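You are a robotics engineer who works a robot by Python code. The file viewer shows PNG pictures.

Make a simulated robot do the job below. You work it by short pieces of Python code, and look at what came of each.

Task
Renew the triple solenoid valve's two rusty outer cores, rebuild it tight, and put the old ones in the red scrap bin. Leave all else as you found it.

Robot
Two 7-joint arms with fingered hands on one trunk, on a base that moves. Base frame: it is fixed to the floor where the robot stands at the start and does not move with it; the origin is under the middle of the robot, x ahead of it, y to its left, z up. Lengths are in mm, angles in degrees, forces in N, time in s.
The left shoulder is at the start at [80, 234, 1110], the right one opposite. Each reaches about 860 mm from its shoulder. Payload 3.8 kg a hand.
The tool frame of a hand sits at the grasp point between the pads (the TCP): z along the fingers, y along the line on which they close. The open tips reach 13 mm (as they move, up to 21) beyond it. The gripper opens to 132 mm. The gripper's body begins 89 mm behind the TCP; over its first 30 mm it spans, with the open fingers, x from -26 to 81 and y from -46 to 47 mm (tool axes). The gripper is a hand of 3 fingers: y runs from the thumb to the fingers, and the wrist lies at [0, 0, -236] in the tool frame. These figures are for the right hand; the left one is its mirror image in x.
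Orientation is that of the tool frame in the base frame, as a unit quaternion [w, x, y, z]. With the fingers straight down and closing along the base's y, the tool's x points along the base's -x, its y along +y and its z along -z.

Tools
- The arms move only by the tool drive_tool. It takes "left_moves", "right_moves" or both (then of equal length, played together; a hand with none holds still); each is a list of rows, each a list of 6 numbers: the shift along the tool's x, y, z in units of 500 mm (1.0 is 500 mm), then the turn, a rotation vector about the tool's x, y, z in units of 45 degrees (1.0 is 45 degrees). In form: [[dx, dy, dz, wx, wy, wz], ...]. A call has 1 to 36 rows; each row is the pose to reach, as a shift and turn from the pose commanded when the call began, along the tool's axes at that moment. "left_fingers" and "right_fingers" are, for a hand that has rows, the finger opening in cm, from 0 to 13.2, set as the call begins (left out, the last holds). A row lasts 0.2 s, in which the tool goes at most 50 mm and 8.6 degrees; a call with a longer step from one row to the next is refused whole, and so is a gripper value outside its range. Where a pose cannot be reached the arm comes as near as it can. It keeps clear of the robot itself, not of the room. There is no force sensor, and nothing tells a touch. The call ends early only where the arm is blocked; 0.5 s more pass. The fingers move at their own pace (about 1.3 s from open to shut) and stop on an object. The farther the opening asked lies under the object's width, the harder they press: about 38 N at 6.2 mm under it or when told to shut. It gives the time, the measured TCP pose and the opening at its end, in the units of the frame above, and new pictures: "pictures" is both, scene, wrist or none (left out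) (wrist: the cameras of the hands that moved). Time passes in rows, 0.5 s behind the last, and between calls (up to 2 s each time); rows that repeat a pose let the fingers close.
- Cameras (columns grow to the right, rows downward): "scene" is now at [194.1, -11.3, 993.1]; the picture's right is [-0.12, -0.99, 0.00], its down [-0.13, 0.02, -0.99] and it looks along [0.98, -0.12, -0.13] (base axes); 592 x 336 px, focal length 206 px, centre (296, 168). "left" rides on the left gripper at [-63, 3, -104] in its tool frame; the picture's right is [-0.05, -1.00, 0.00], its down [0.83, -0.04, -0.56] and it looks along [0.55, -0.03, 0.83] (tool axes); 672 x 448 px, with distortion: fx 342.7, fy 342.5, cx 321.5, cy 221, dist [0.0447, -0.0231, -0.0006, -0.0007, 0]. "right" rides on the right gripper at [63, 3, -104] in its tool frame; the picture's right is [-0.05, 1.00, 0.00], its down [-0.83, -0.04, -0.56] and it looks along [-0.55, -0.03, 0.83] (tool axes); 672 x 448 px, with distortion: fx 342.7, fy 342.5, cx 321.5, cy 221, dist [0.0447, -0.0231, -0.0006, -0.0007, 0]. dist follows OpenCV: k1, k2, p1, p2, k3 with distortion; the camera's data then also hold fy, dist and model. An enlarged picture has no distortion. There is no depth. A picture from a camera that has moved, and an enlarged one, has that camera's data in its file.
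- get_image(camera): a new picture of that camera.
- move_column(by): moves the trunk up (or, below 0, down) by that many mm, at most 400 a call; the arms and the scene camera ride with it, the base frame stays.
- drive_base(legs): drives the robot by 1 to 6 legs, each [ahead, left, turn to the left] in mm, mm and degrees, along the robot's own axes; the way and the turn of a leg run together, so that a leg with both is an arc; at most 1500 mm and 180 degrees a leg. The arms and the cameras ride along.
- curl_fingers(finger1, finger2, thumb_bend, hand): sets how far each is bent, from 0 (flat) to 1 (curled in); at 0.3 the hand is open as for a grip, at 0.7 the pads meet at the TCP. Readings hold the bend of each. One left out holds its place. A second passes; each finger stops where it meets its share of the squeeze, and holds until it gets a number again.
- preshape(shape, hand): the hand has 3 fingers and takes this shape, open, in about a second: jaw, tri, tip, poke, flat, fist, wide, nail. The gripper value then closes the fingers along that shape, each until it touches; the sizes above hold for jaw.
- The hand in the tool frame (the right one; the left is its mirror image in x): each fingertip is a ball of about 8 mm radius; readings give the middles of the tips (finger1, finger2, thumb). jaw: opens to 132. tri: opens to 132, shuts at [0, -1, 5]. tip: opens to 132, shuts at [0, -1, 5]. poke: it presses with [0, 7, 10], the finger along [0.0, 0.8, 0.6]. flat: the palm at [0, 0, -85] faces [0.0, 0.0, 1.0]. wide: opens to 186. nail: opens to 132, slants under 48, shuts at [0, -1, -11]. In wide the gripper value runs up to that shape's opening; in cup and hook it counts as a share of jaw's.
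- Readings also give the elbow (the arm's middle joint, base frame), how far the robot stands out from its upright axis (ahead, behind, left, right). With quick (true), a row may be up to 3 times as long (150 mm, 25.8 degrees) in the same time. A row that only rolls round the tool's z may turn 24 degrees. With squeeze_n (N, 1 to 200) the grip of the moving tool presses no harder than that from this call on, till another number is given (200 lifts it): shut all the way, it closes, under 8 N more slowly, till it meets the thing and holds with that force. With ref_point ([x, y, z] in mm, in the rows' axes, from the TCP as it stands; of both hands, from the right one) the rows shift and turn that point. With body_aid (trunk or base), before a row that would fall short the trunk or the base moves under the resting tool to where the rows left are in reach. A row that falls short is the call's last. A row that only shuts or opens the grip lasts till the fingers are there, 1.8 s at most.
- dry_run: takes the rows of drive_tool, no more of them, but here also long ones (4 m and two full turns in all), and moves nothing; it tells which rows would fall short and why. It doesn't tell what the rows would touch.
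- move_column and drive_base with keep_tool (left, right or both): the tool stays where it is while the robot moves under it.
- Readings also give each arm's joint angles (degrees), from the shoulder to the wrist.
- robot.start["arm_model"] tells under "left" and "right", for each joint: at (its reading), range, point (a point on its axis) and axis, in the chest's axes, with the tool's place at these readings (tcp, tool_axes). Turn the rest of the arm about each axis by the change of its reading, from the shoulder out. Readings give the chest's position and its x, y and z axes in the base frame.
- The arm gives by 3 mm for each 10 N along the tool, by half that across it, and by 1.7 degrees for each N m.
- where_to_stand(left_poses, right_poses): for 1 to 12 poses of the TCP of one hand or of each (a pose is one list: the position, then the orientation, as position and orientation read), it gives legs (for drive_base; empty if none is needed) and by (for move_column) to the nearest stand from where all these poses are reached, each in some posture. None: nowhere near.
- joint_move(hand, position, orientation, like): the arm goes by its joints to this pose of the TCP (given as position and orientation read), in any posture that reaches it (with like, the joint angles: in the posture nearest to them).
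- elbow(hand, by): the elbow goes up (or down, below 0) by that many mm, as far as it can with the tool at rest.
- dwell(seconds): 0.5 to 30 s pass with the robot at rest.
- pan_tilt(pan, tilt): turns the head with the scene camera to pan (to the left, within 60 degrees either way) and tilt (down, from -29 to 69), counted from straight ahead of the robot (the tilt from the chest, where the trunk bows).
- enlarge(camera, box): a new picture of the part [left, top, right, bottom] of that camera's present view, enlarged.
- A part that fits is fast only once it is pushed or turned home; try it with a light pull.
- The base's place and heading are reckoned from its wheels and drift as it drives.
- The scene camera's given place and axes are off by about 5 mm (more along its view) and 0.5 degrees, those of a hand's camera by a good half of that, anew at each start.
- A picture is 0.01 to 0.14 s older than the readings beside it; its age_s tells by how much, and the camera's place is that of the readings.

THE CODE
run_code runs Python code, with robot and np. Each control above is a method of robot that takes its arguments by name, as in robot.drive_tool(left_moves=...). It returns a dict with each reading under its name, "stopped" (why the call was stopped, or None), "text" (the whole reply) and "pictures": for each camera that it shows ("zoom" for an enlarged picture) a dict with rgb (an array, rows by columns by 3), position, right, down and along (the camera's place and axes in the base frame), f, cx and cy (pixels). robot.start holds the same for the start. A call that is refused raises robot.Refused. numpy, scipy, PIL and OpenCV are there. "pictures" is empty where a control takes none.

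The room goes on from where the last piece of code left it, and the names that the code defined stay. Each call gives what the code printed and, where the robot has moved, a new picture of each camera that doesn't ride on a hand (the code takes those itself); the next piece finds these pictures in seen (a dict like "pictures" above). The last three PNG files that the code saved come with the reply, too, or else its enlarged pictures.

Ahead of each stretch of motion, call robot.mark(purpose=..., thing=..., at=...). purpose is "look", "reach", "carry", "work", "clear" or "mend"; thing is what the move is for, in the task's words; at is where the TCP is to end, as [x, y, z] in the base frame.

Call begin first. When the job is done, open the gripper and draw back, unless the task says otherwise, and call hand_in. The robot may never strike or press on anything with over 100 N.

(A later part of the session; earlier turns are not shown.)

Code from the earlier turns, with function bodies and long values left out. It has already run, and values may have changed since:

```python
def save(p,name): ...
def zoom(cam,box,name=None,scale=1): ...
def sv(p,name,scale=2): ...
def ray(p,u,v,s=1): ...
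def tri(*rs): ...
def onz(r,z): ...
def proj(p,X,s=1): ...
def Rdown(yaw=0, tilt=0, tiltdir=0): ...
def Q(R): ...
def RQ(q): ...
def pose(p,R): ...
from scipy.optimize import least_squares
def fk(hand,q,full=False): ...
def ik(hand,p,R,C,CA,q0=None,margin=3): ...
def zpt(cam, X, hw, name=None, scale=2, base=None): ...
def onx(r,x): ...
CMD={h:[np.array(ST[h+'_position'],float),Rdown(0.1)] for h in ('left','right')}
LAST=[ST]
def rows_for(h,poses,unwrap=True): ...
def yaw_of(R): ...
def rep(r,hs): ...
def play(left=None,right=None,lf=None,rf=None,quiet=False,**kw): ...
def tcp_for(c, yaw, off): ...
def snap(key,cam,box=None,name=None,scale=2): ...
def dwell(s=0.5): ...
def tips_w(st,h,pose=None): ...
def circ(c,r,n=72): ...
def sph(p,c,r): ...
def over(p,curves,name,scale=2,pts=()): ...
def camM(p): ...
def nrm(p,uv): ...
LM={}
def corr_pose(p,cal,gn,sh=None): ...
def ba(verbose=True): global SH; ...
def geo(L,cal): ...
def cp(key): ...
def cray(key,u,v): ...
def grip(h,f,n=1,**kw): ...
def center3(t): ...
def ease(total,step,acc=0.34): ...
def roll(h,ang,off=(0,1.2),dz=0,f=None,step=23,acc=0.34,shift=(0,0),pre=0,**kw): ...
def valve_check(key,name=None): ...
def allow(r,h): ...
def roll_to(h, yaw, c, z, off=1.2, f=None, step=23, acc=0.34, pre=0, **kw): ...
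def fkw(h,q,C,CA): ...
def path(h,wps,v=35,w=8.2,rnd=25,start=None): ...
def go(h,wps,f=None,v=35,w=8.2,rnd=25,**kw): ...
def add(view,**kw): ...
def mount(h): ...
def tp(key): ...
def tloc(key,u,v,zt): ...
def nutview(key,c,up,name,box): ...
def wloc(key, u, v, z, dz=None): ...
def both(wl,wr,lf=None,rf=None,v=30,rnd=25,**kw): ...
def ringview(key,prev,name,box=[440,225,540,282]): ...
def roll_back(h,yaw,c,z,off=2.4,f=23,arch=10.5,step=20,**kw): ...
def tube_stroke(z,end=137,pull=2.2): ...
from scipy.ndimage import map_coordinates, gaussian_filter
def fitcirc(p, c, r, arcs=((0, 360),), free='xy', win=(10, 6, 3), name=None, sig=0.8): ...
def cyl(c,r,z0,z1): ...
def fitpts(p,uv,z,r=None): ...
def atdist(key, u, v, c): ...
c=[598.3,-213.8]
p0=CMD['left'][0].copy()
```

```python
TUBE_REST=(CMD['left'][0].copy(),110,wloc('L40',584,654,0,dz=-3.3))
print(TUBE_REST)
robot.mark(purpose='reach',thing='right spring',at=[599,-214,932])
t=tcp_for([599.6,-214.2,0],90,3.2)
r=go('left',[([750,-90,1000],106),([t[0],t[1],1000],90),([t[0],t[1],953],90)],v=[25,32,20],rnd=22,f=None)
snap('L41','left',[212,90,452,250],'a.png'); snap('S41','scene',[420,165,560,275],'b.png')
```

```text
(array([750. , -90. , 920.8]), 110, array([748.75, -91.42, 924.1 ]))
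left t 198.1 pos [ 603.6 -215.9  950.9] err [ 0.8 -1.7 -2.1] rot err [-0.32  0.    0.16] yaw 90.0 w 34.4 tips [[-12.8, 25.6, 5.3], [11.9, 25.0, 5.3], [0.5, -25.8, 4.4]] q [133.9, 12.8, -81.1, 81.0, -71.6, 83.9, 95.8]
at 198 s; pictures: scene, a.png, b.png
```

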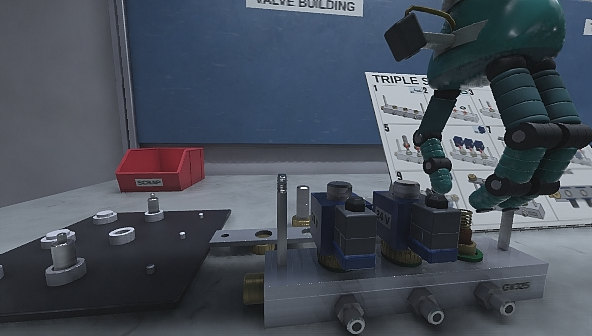

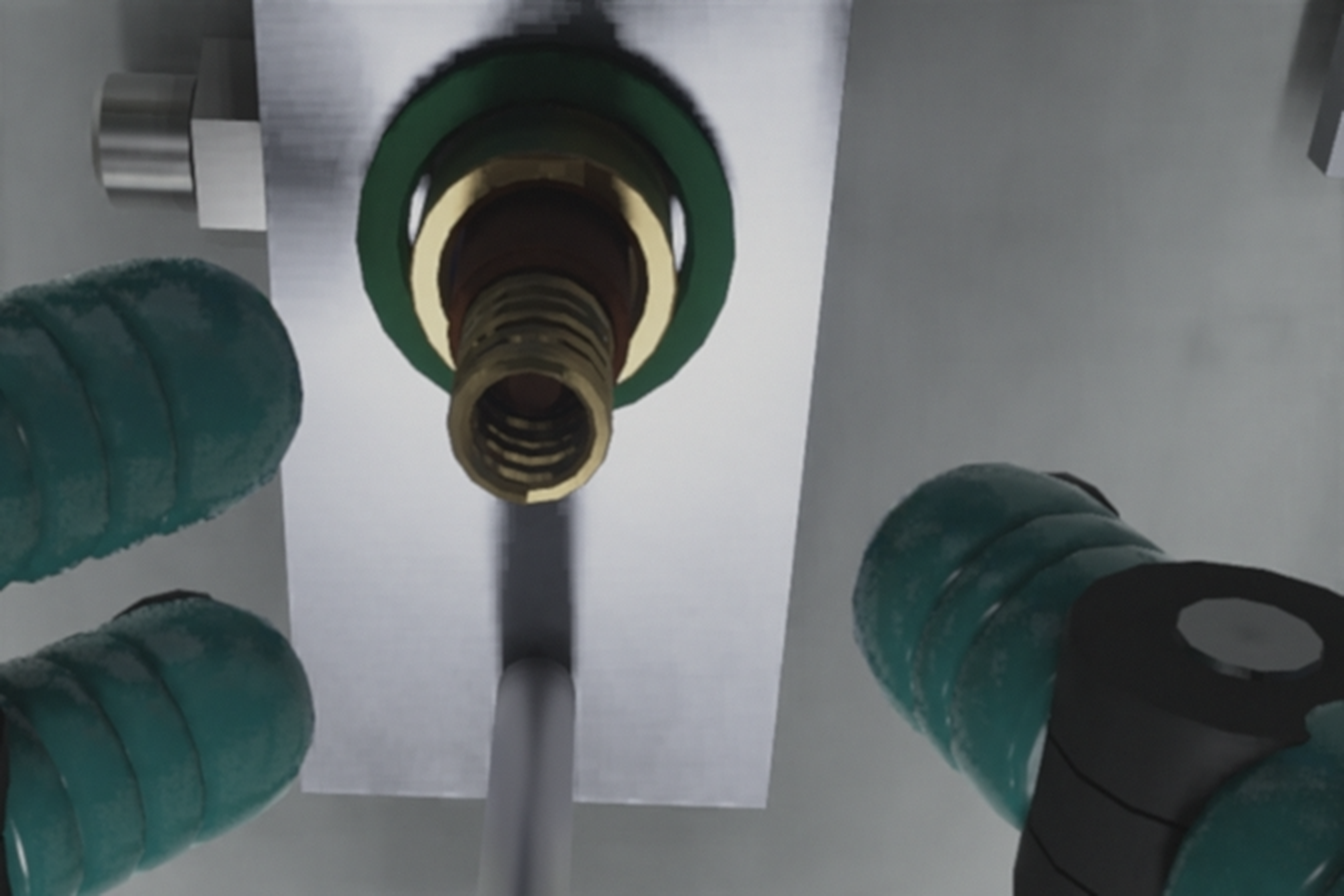

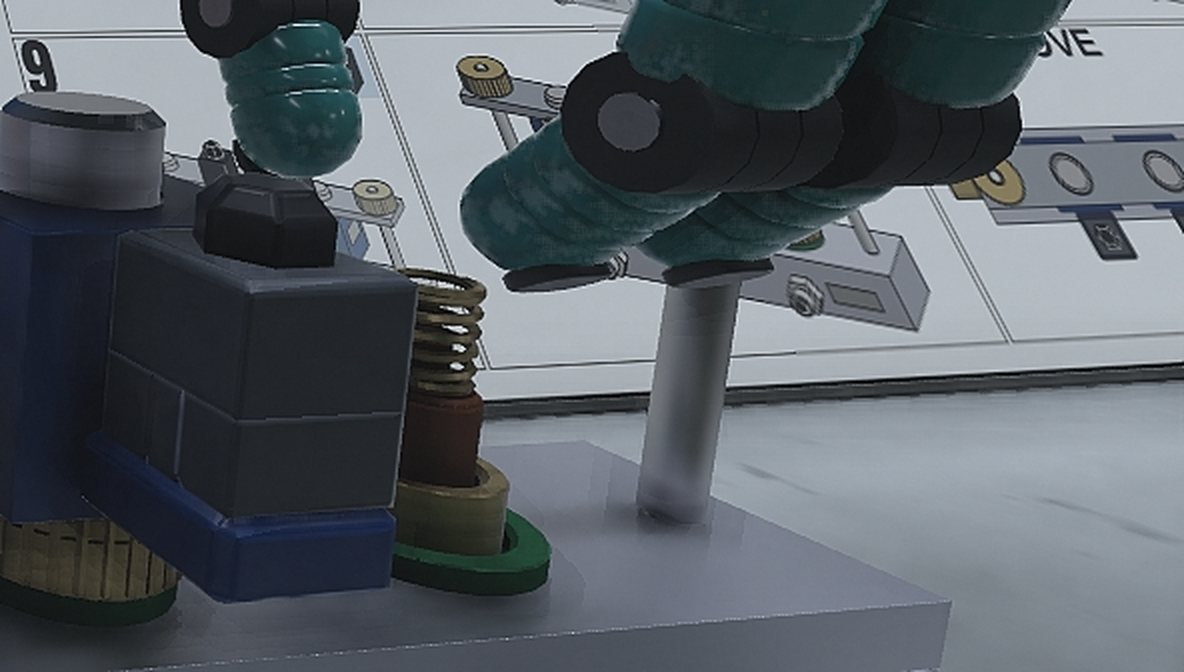

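```python
print('nail',atdist('S41',540,290,[581,-203]), 'springtop',atdist('S41',440,283,[599,-214]))
p=tp('L41'); zt=951.0
for n,uv,z,r,arcs in (('spring',(530,430),931.6,5.9,((-100,100),)),('boss',(543,280),902.5,10.5,((60,300),)),('oring',(546,238),895.5,15.5,((60,120),(240,300)))):
    c=tloc('L41',*uv,zt-z); x,e=fitcirc(p,c,r,arcs,free='xyr' if n!='oring' else 'yr',win=(6,4,3)); print(n,c,x,e)
    if n=='spring': cs=x
    if n=='boss': cb=x
over(p,[circ(cs[:3],cs[3]),circ(cb[:3],cb[3]),circ([cb[0],cb[1],zt-914.3],7.0)],'a.png')
print('body corners',tloc('L41',303,792,zt-892),tloc('L41',766,807,zt-892))
```

```text
nail [ 577.08 -206.37  937.85] springtop [ 598.15 -214.79  931.13]
spring [-2.74  3.24 19.4 ] [-2.84  3.27 19.4   5.67] 0.23
boss [-2.62  3.25 48.5 ] [-2.24  3.23 48.5  10.68] 0.23
oring [-3.69  3.26 55.5 ] [-3.69  3.18 55.5  15.92] 0.48
body corners [57.35 26.16 59.  ] [ 56.58 -21.55  59.  ]
at 198 s; pictures: a.png
```

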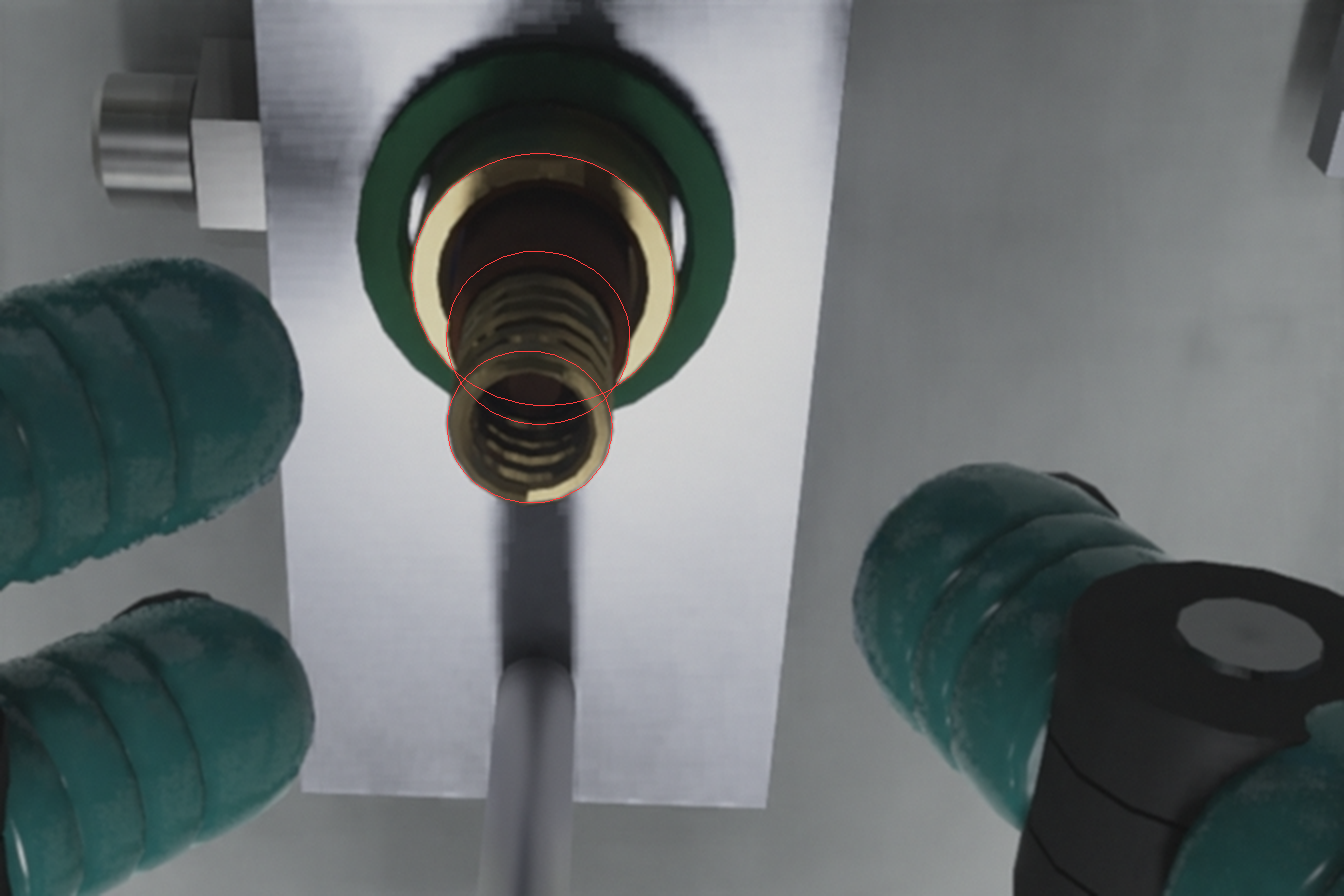

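```python
def shift_tool(h,dx,dy): return CMD[h][0]+CMD[h][1].apply([dx,dy,0])
SEAT_R=shift_tool('left',-1.85,3.23)[:2]; print('seat cmd',SEAT_R)
q=shift_tool('left',-2.3,3.27-3.6)
r=go('left',[([q[0],q[1],942],90),([q[0],q[1],932.2],90)],v=[8,7],f=18)
robot.mark(purpose='work',thing='right spring',at=[603,-212,932])
r=grip('left',1.2,squeeze_n=5); print(center3(r['left_fingertips']))
snap('L42','left',[242,130,422,250],'a.png'); snap('S42','scene',[425,180,535,260],'b.png')
```

```text
seat cmd [ 599.57 -212.35]
left t 199.3 pos [ 603.1 -211.8  931.1] err [-0.03  0.1  -1.1 ] rot err [-0.32  0.    0.  ] yaw 90.0 w 17.7 tips [[-12.1, 16.8, 5.4], [11.4, 16.8, 5.2], [-0.3, -16.8, 4.1]] q [132.2, 12.8, -82.5, 82.7, -73.1, 82.1, 96.6]
left t 200.6 pos [ 603.2 -211.8  931.4] err [ 0.07  0.1  -0.8 ] rot err [-0.32  0.    0.16] yaw 90.0 w 0.5 tips [[-12.4, 7.5, 5.0], [11.9, 7.9, 5.2], [0.1, -7.6, 4.4]] q [132.2, 12.9, -82.5, 82.7, -73.1, 82.1, 96.6]
(array([-0.2 ,  4.87]), np.float64(12.476324321374467))
at 201 s; pictures: scene, a.png, b.png
```

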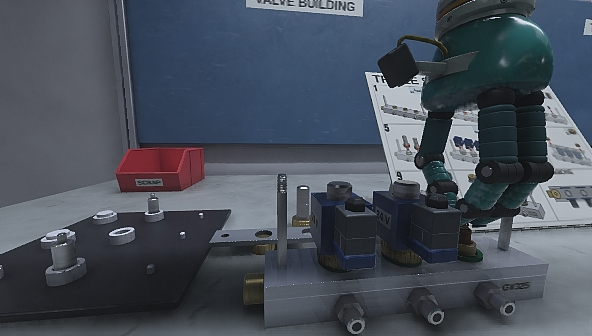

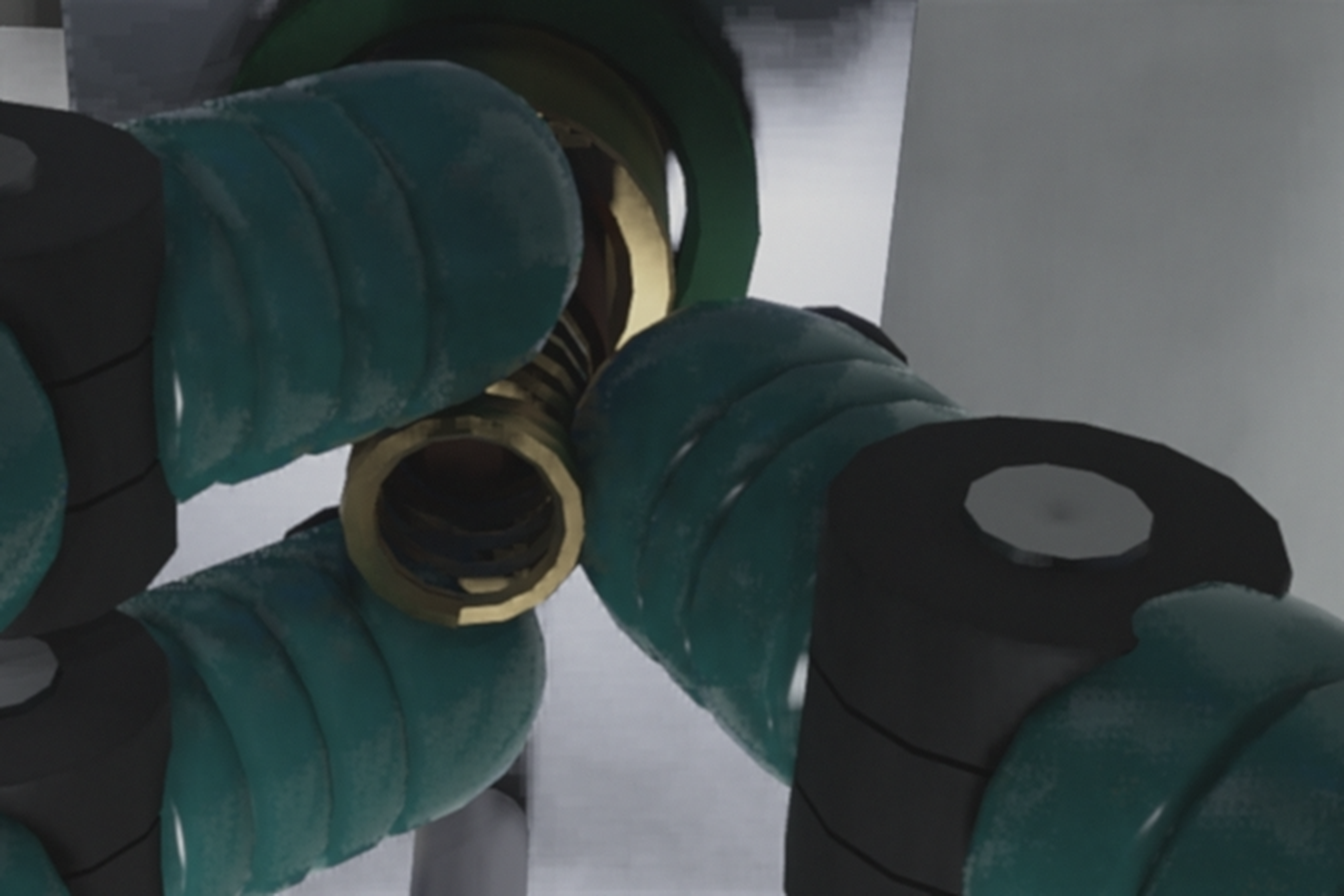

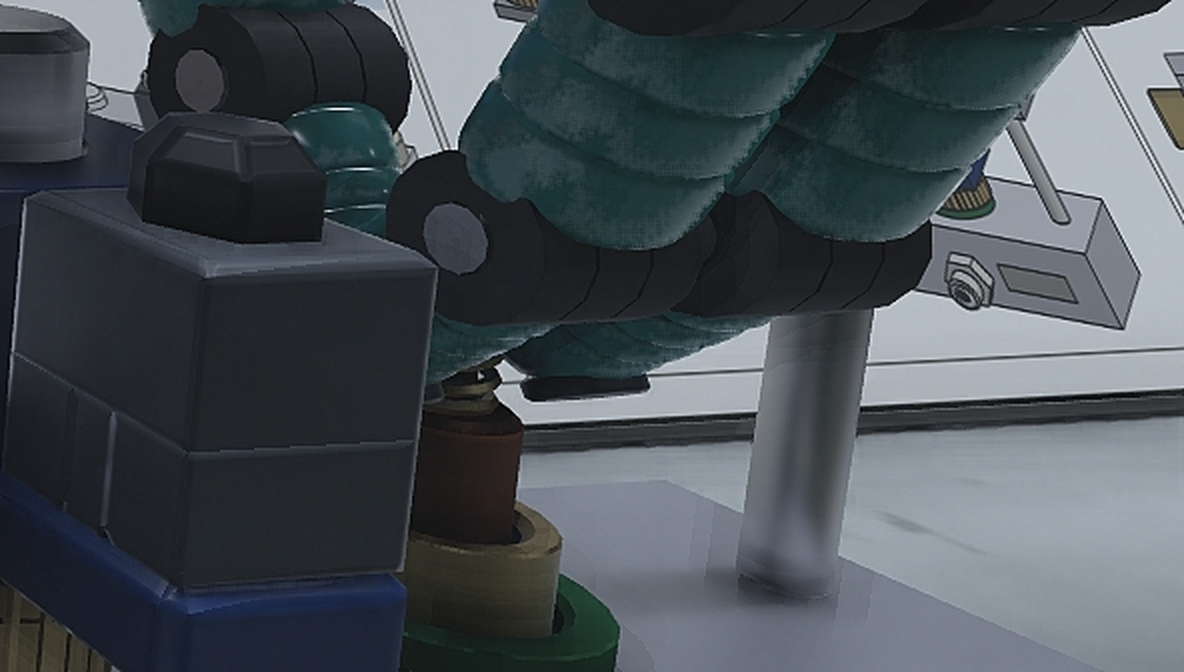

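```python
print(tloc('L42',462,520,-1.0))
robot.mark(purpose='carry',thing='right spring',at=[638,140,918])
p0=CMD['left'][0].copy()
r=go('left',[(p0+[0.6,0,12],90),(p0+[0.6,0,52],90)],v=[4,14],rnd=4)
snap('L43','left',[242,130,422,250],'a.png'); snap('S43','scene',[420,130,560,275],'b.png')
```

```text
[-0.01  3.37 -1.  ]
left t 202.4 pos [ 603.8 -210.1  983.6] err [ 0.07  1.8  -0.6 ] rot err [-0.32  0.    0.16] yaw 90.0 w 0.5 tips [[-12.1, 4.1, 3.8], [12.2, 6.6, 5.4], [-0.3, -4.2, 2.7]] q [136.2, 14.3, -78.8, 80.2, -69.3, 86.9, 94.8]
at 202 s; pictures: scene, a.png, b.png
```

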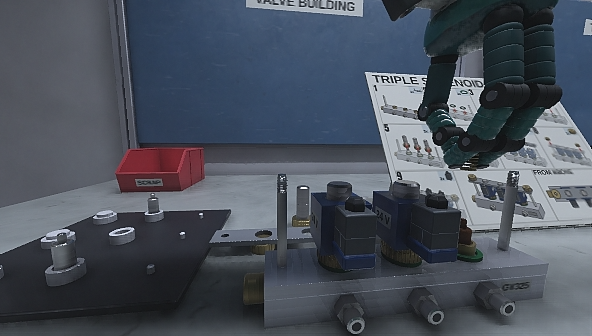

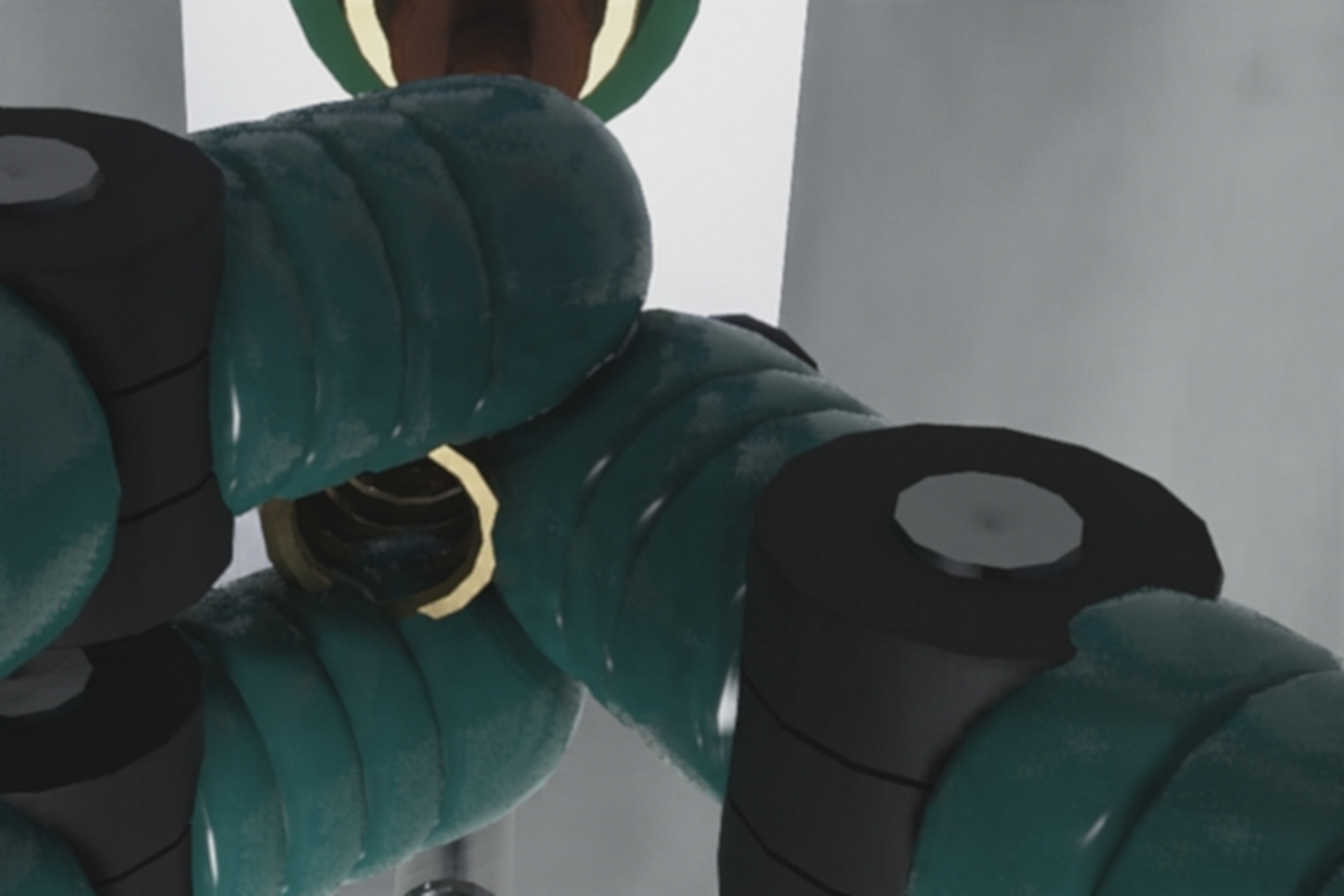

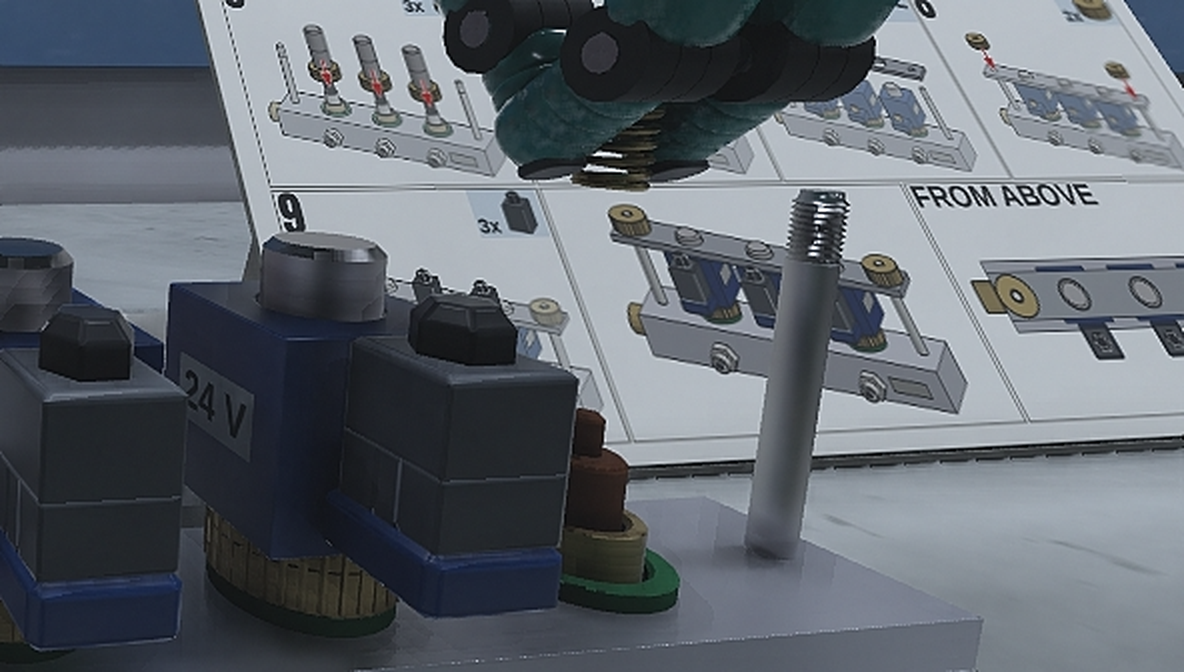

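```python
print(LAST[0]['left_bend'])
snap('S44','scene',[440,135,520,181],'a.png')
print('top',tloc('L43',378,522,0.0),'bottom',atdist('S43',612,183,[595.5,-211]),atdist('S43',572,180,[595.5,-211]),atdist('S43',650,186,[595.5,-211]))
c1=LM['core1']; t=tcp_for([c1[0]+1.0,c1[1],0],133,7.0)
r=go('left',[([603.7,-211.9,1005],90),([t[0],t[1],1005],130),([t[0],t[1],936],133)],v=[20,38,20],rnd=25)
snap('L45','left',[182,30,482,230],'b.png'); snap('S45','scene',[15,190,115,280],'c.png')
```

```text
[0.72, 0.71, 0.7]
top [0.9  7.27 0.  ] bottom [ 595.89 -210.64  969.19] [ 600.08 -206.65  969.22] [ 591.97 -214.2   969.16]
left t 205.9 pos [641.1 147.2 934.8] err [-0.24  2.26 -1.2 ] rot err [-0.   -0.   -0.03] yaw 133.0 w 0.5 tips [[-12.1, 4.1, 3.8], [12.2, 6.6, 5.4], [0.0, -4.0, 3.5]] q [121.1, 76.4, -85.4, 126.2, -75.3, 81.8, 117.6]
at 206 s; pictures: scene, a.png, b.png, c.png
```

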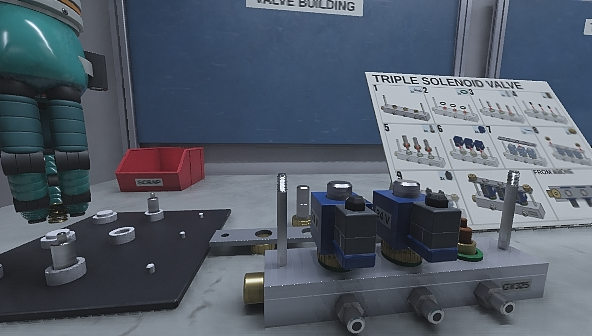

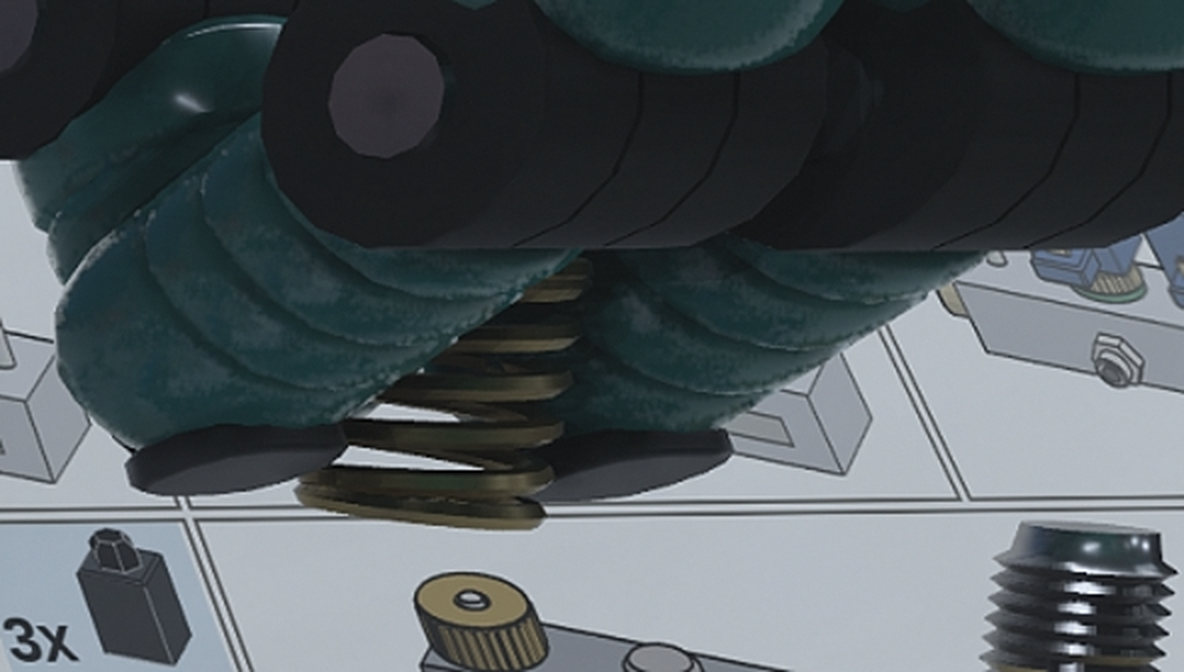

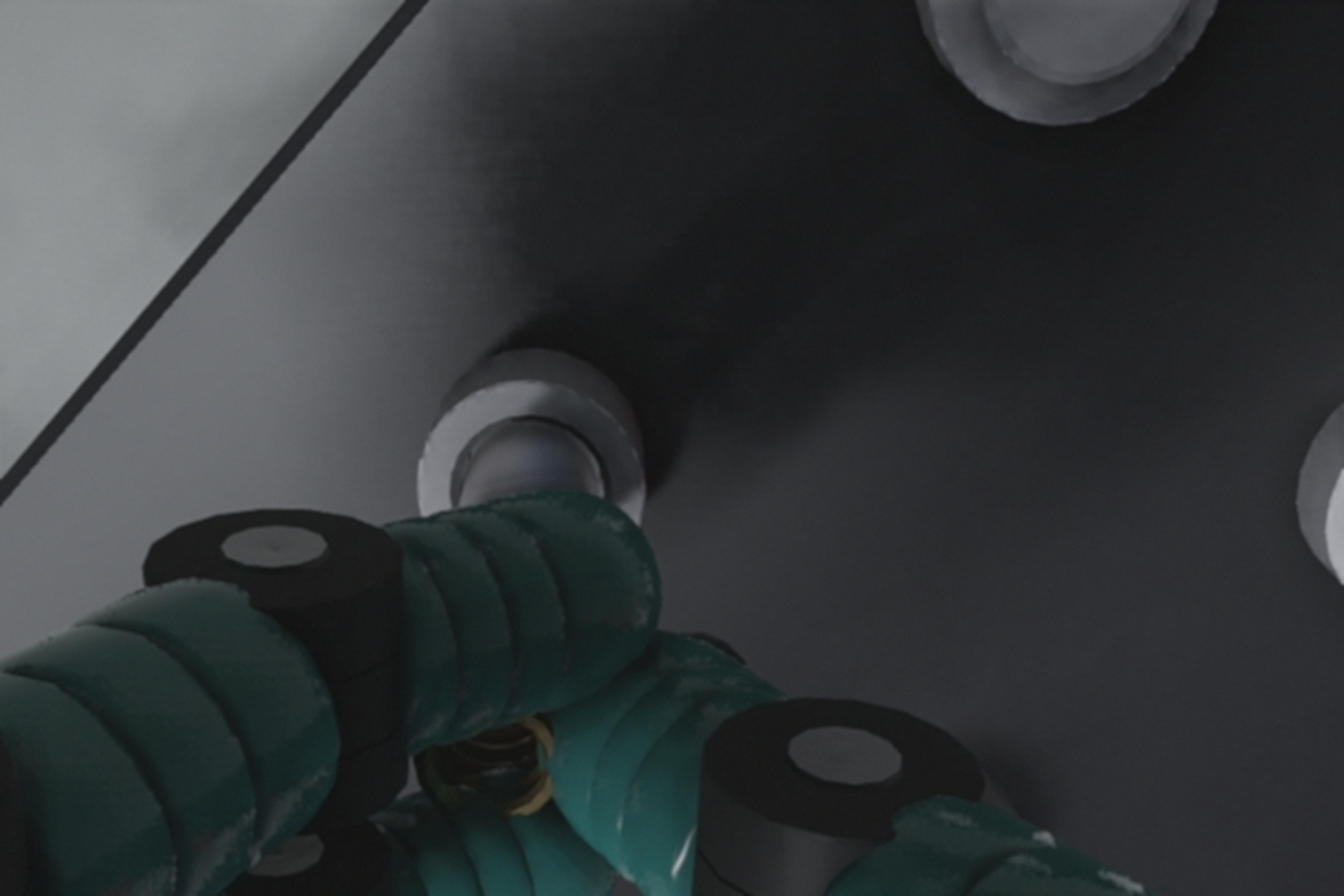

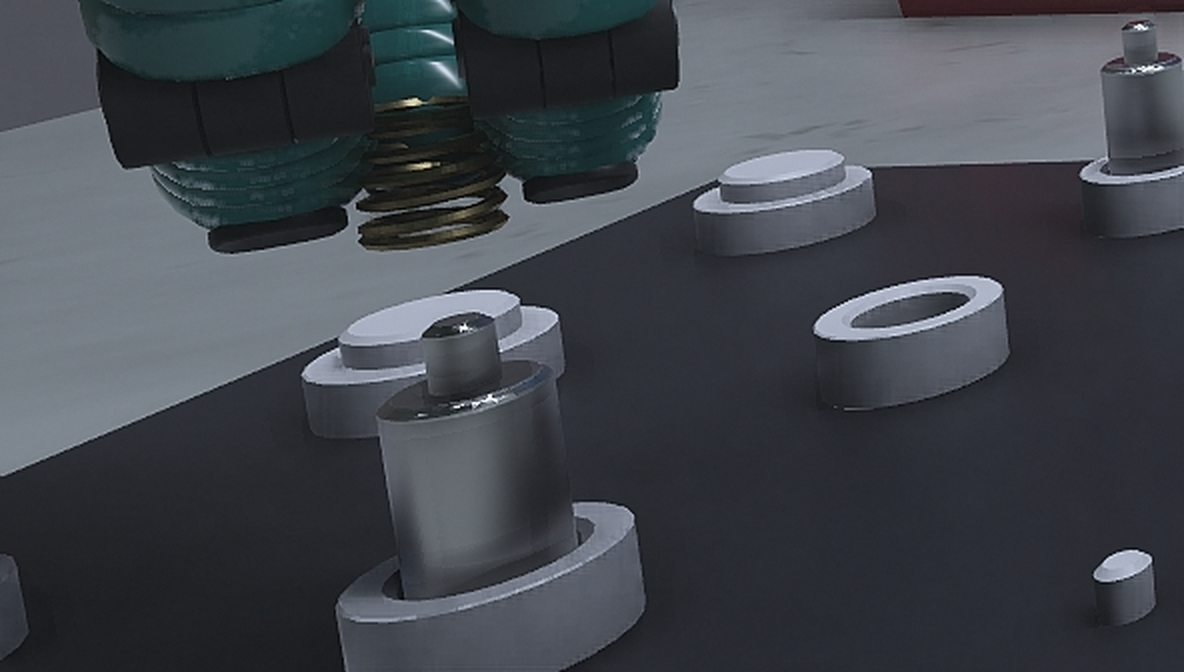

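```python
def lat(key,u,v,c):
    # sideways offset (to the left of the view) from c, and height, at c's distance
    X=atdist(key,u,v,c); o=cp(key)['position']; d=np.array(c[:2])-o[:2]; d/=np.linalg.norm(d); n=np.array([-d[1],d[0]]); return round(float((X[:2]-c[:2])@n),2),round(float(X[2]),2),n
c=LM['core1'][:2]
for n,uv in dict(sbot=(434,228),sbotL=(358,238),sbotR=(510,218),stop=(423,112),pin=(458,321),pinL=(424,355),pinR=(498,345),coreL=(379,425),coreR=(556,385),coreL2=(404,598),coreR2=(578,540),cupL=(336,610),cupR=(635,515),nail=(270,250)).items(): print(n,lat('S45',*uv,c))
c2=np.array([595.5,-211])
for n,uv in dict(botL=(296,490),botR=(545,517),midR=(577,335),topR=(592,275),cap=(386,95)).items(): print(n,lat('S44',*uv,c2))
p=tp('L45'); zt=935.0
cc=tloc('L45',531,490,zt-880); x,e=fitcirc(p,cc,12.5,((95,265),),free='xyr',win=(6,4,3),name='a.png'); print(cc,x,e)
print('spring top',tloc('L45',485,760,-2.2),tloc('L43',378,522,-2.2),'core sides',tloc('L45',457,505,zt-883),tloc('L45',604,492,zt-883))
```

```text
sbot (0.57, 921.71, array([-0.69,  0.73]))
sbotL (6.18, 922.24, array([-0.69,  0.73]))
sbotR (-5.32, 921.19, array([-0.69,  0.73]))
stop (0.12, 935.52, array([-0.69,  0.73]))
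pin (-0.19, 910.07, array([-0.69,  0.73]))
pinL (2.72, 906.94, array([-0.69,  0.73]))
pinR (-2.98, 906.08, array([-0.69,  0.73]))
coreL (6.76, 899.98, array([-0.69,  0.73]))
coreR (-7.11, 899.46, array([-0.69,  0.73]))
coreL2 (6.91, 878.62, array([-0.69,  0.73]))
coreR2 (-7.13, 879.19, array([-0.69,  0.73]))
cupL (11.85, 879.74, array([-0.69,  0.73]))
cupR (-12.16, 880.24, array([-0.69,  0.73]))
nail (12.34, 922.81, array([-0.69,  0.73]))
botL (6.48, 969.44, array([0.73, 0.68]))
botR (-4.79, 968.92, array([0.73, 0.68]))
midR (-5.2, 979.41, array([0.73, 0.68]))
topR (-5.52, 982.83, array([0.73, 0.68]))
cap (4.4, 992.86, array([0.73, 0.68]))
[-0.04  7.34 55.  ] [ 0.54  7.25 55.   12.14] 0.15
spring top [-0.26  7.85 -2.2 ] [-0.39  7.12 -2.2 ] core sides [ 0.9  14.89 52.  ] [-1.37 -0.37 52.  ]
at 206 s; pictures: a.png
```

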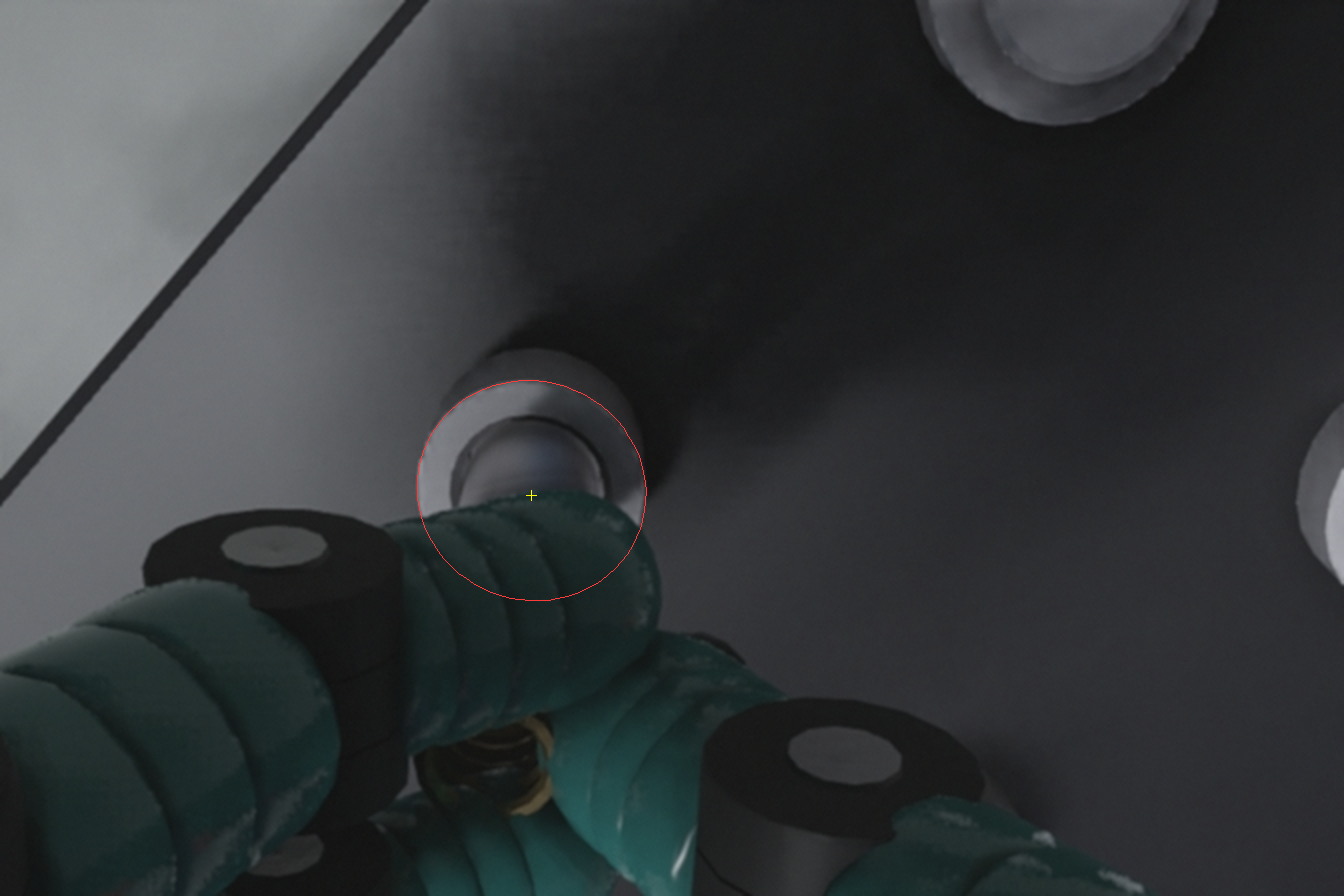

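```python
q=shift_tool('left',0.65,0.2)
r=go('left',[([q[0],q[1],928],133),([q[0],q[1],916.4],133)],v=[5,4],rnd=2)
snap('L46','left',[212,90,452,250],'a.png'); snap('S46','scene',[20,200,105,270],'b.png')
```

```text
left t 207.3 pos [642.1 144.  917.1] err [ 0.46 -0.32  0.7 ] rot err [-0.   -0.   -0.13] yaw 133.0 w 0.5 tips [[-12.1, 4.1, 3.8], [12.7, 5.2, 3.9], [0.0, -4.0, 3.5]] q [119.0, 75.5, -86.2, 126.8, -78.0, 80.0, 118.6]
at 207 s; pictures: scene, a.png, b.png
```

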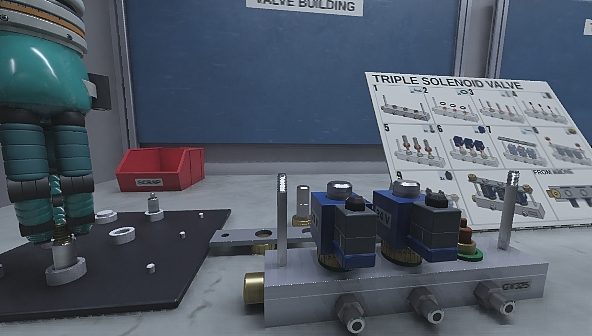

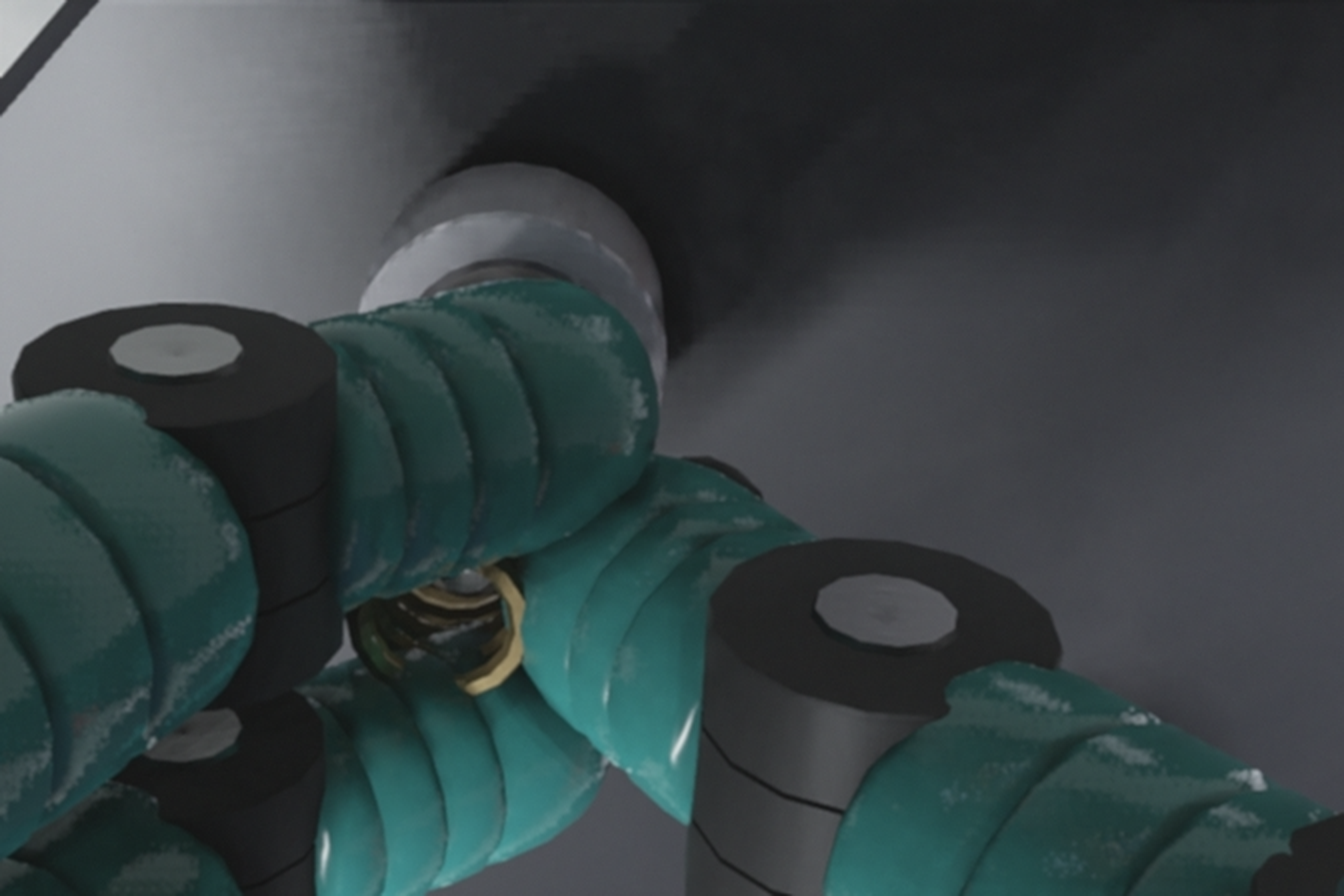

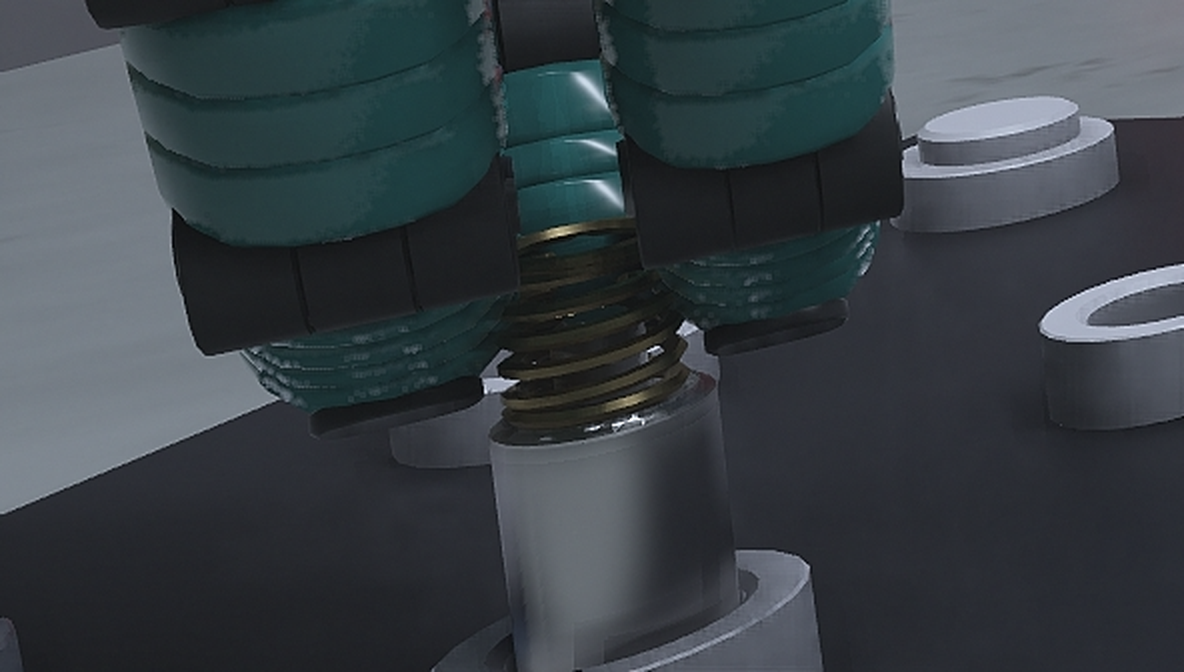

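```python
def curl(h,**kw):
    r=robot.curl_fingers(hand=h,**kw); LAST[0]=r; print(r['clock'],r[h+'_bend'],r[h+'_fingertips'],r['stopped']); return r
robot.mark(purpose='clear',thing='right spring',at=[642,144,945])
print(LAST[0]['left_bend'])
curl('left',thumb_bend=0.60)
snap('L47','left',[212,90,452,250],'a.png')
curl('left',finger1=0.685,finger2=0.75)
snap('L48','left',[212,90,452,250],'b.png'); snap('S48','scene',[20,200,105,270],'c.png')
```

```text
[0.72, 0.71, 0.7]
208.2 [0.72, 0.71, 0.71] [[-12.1, 4.1, 3.8], [11.4, 4.7, 5.3], [-0.8, -8.3, 2.5]] None
209.1 [0.7, 0.71, 0.66] [[-12.3, 8.1, 4.5], [12.3, 5.5, 4.6], [0.3, -14.6, 4.4]] None
at 209 s; pictures: scene, a.png, b.png, c.png
```

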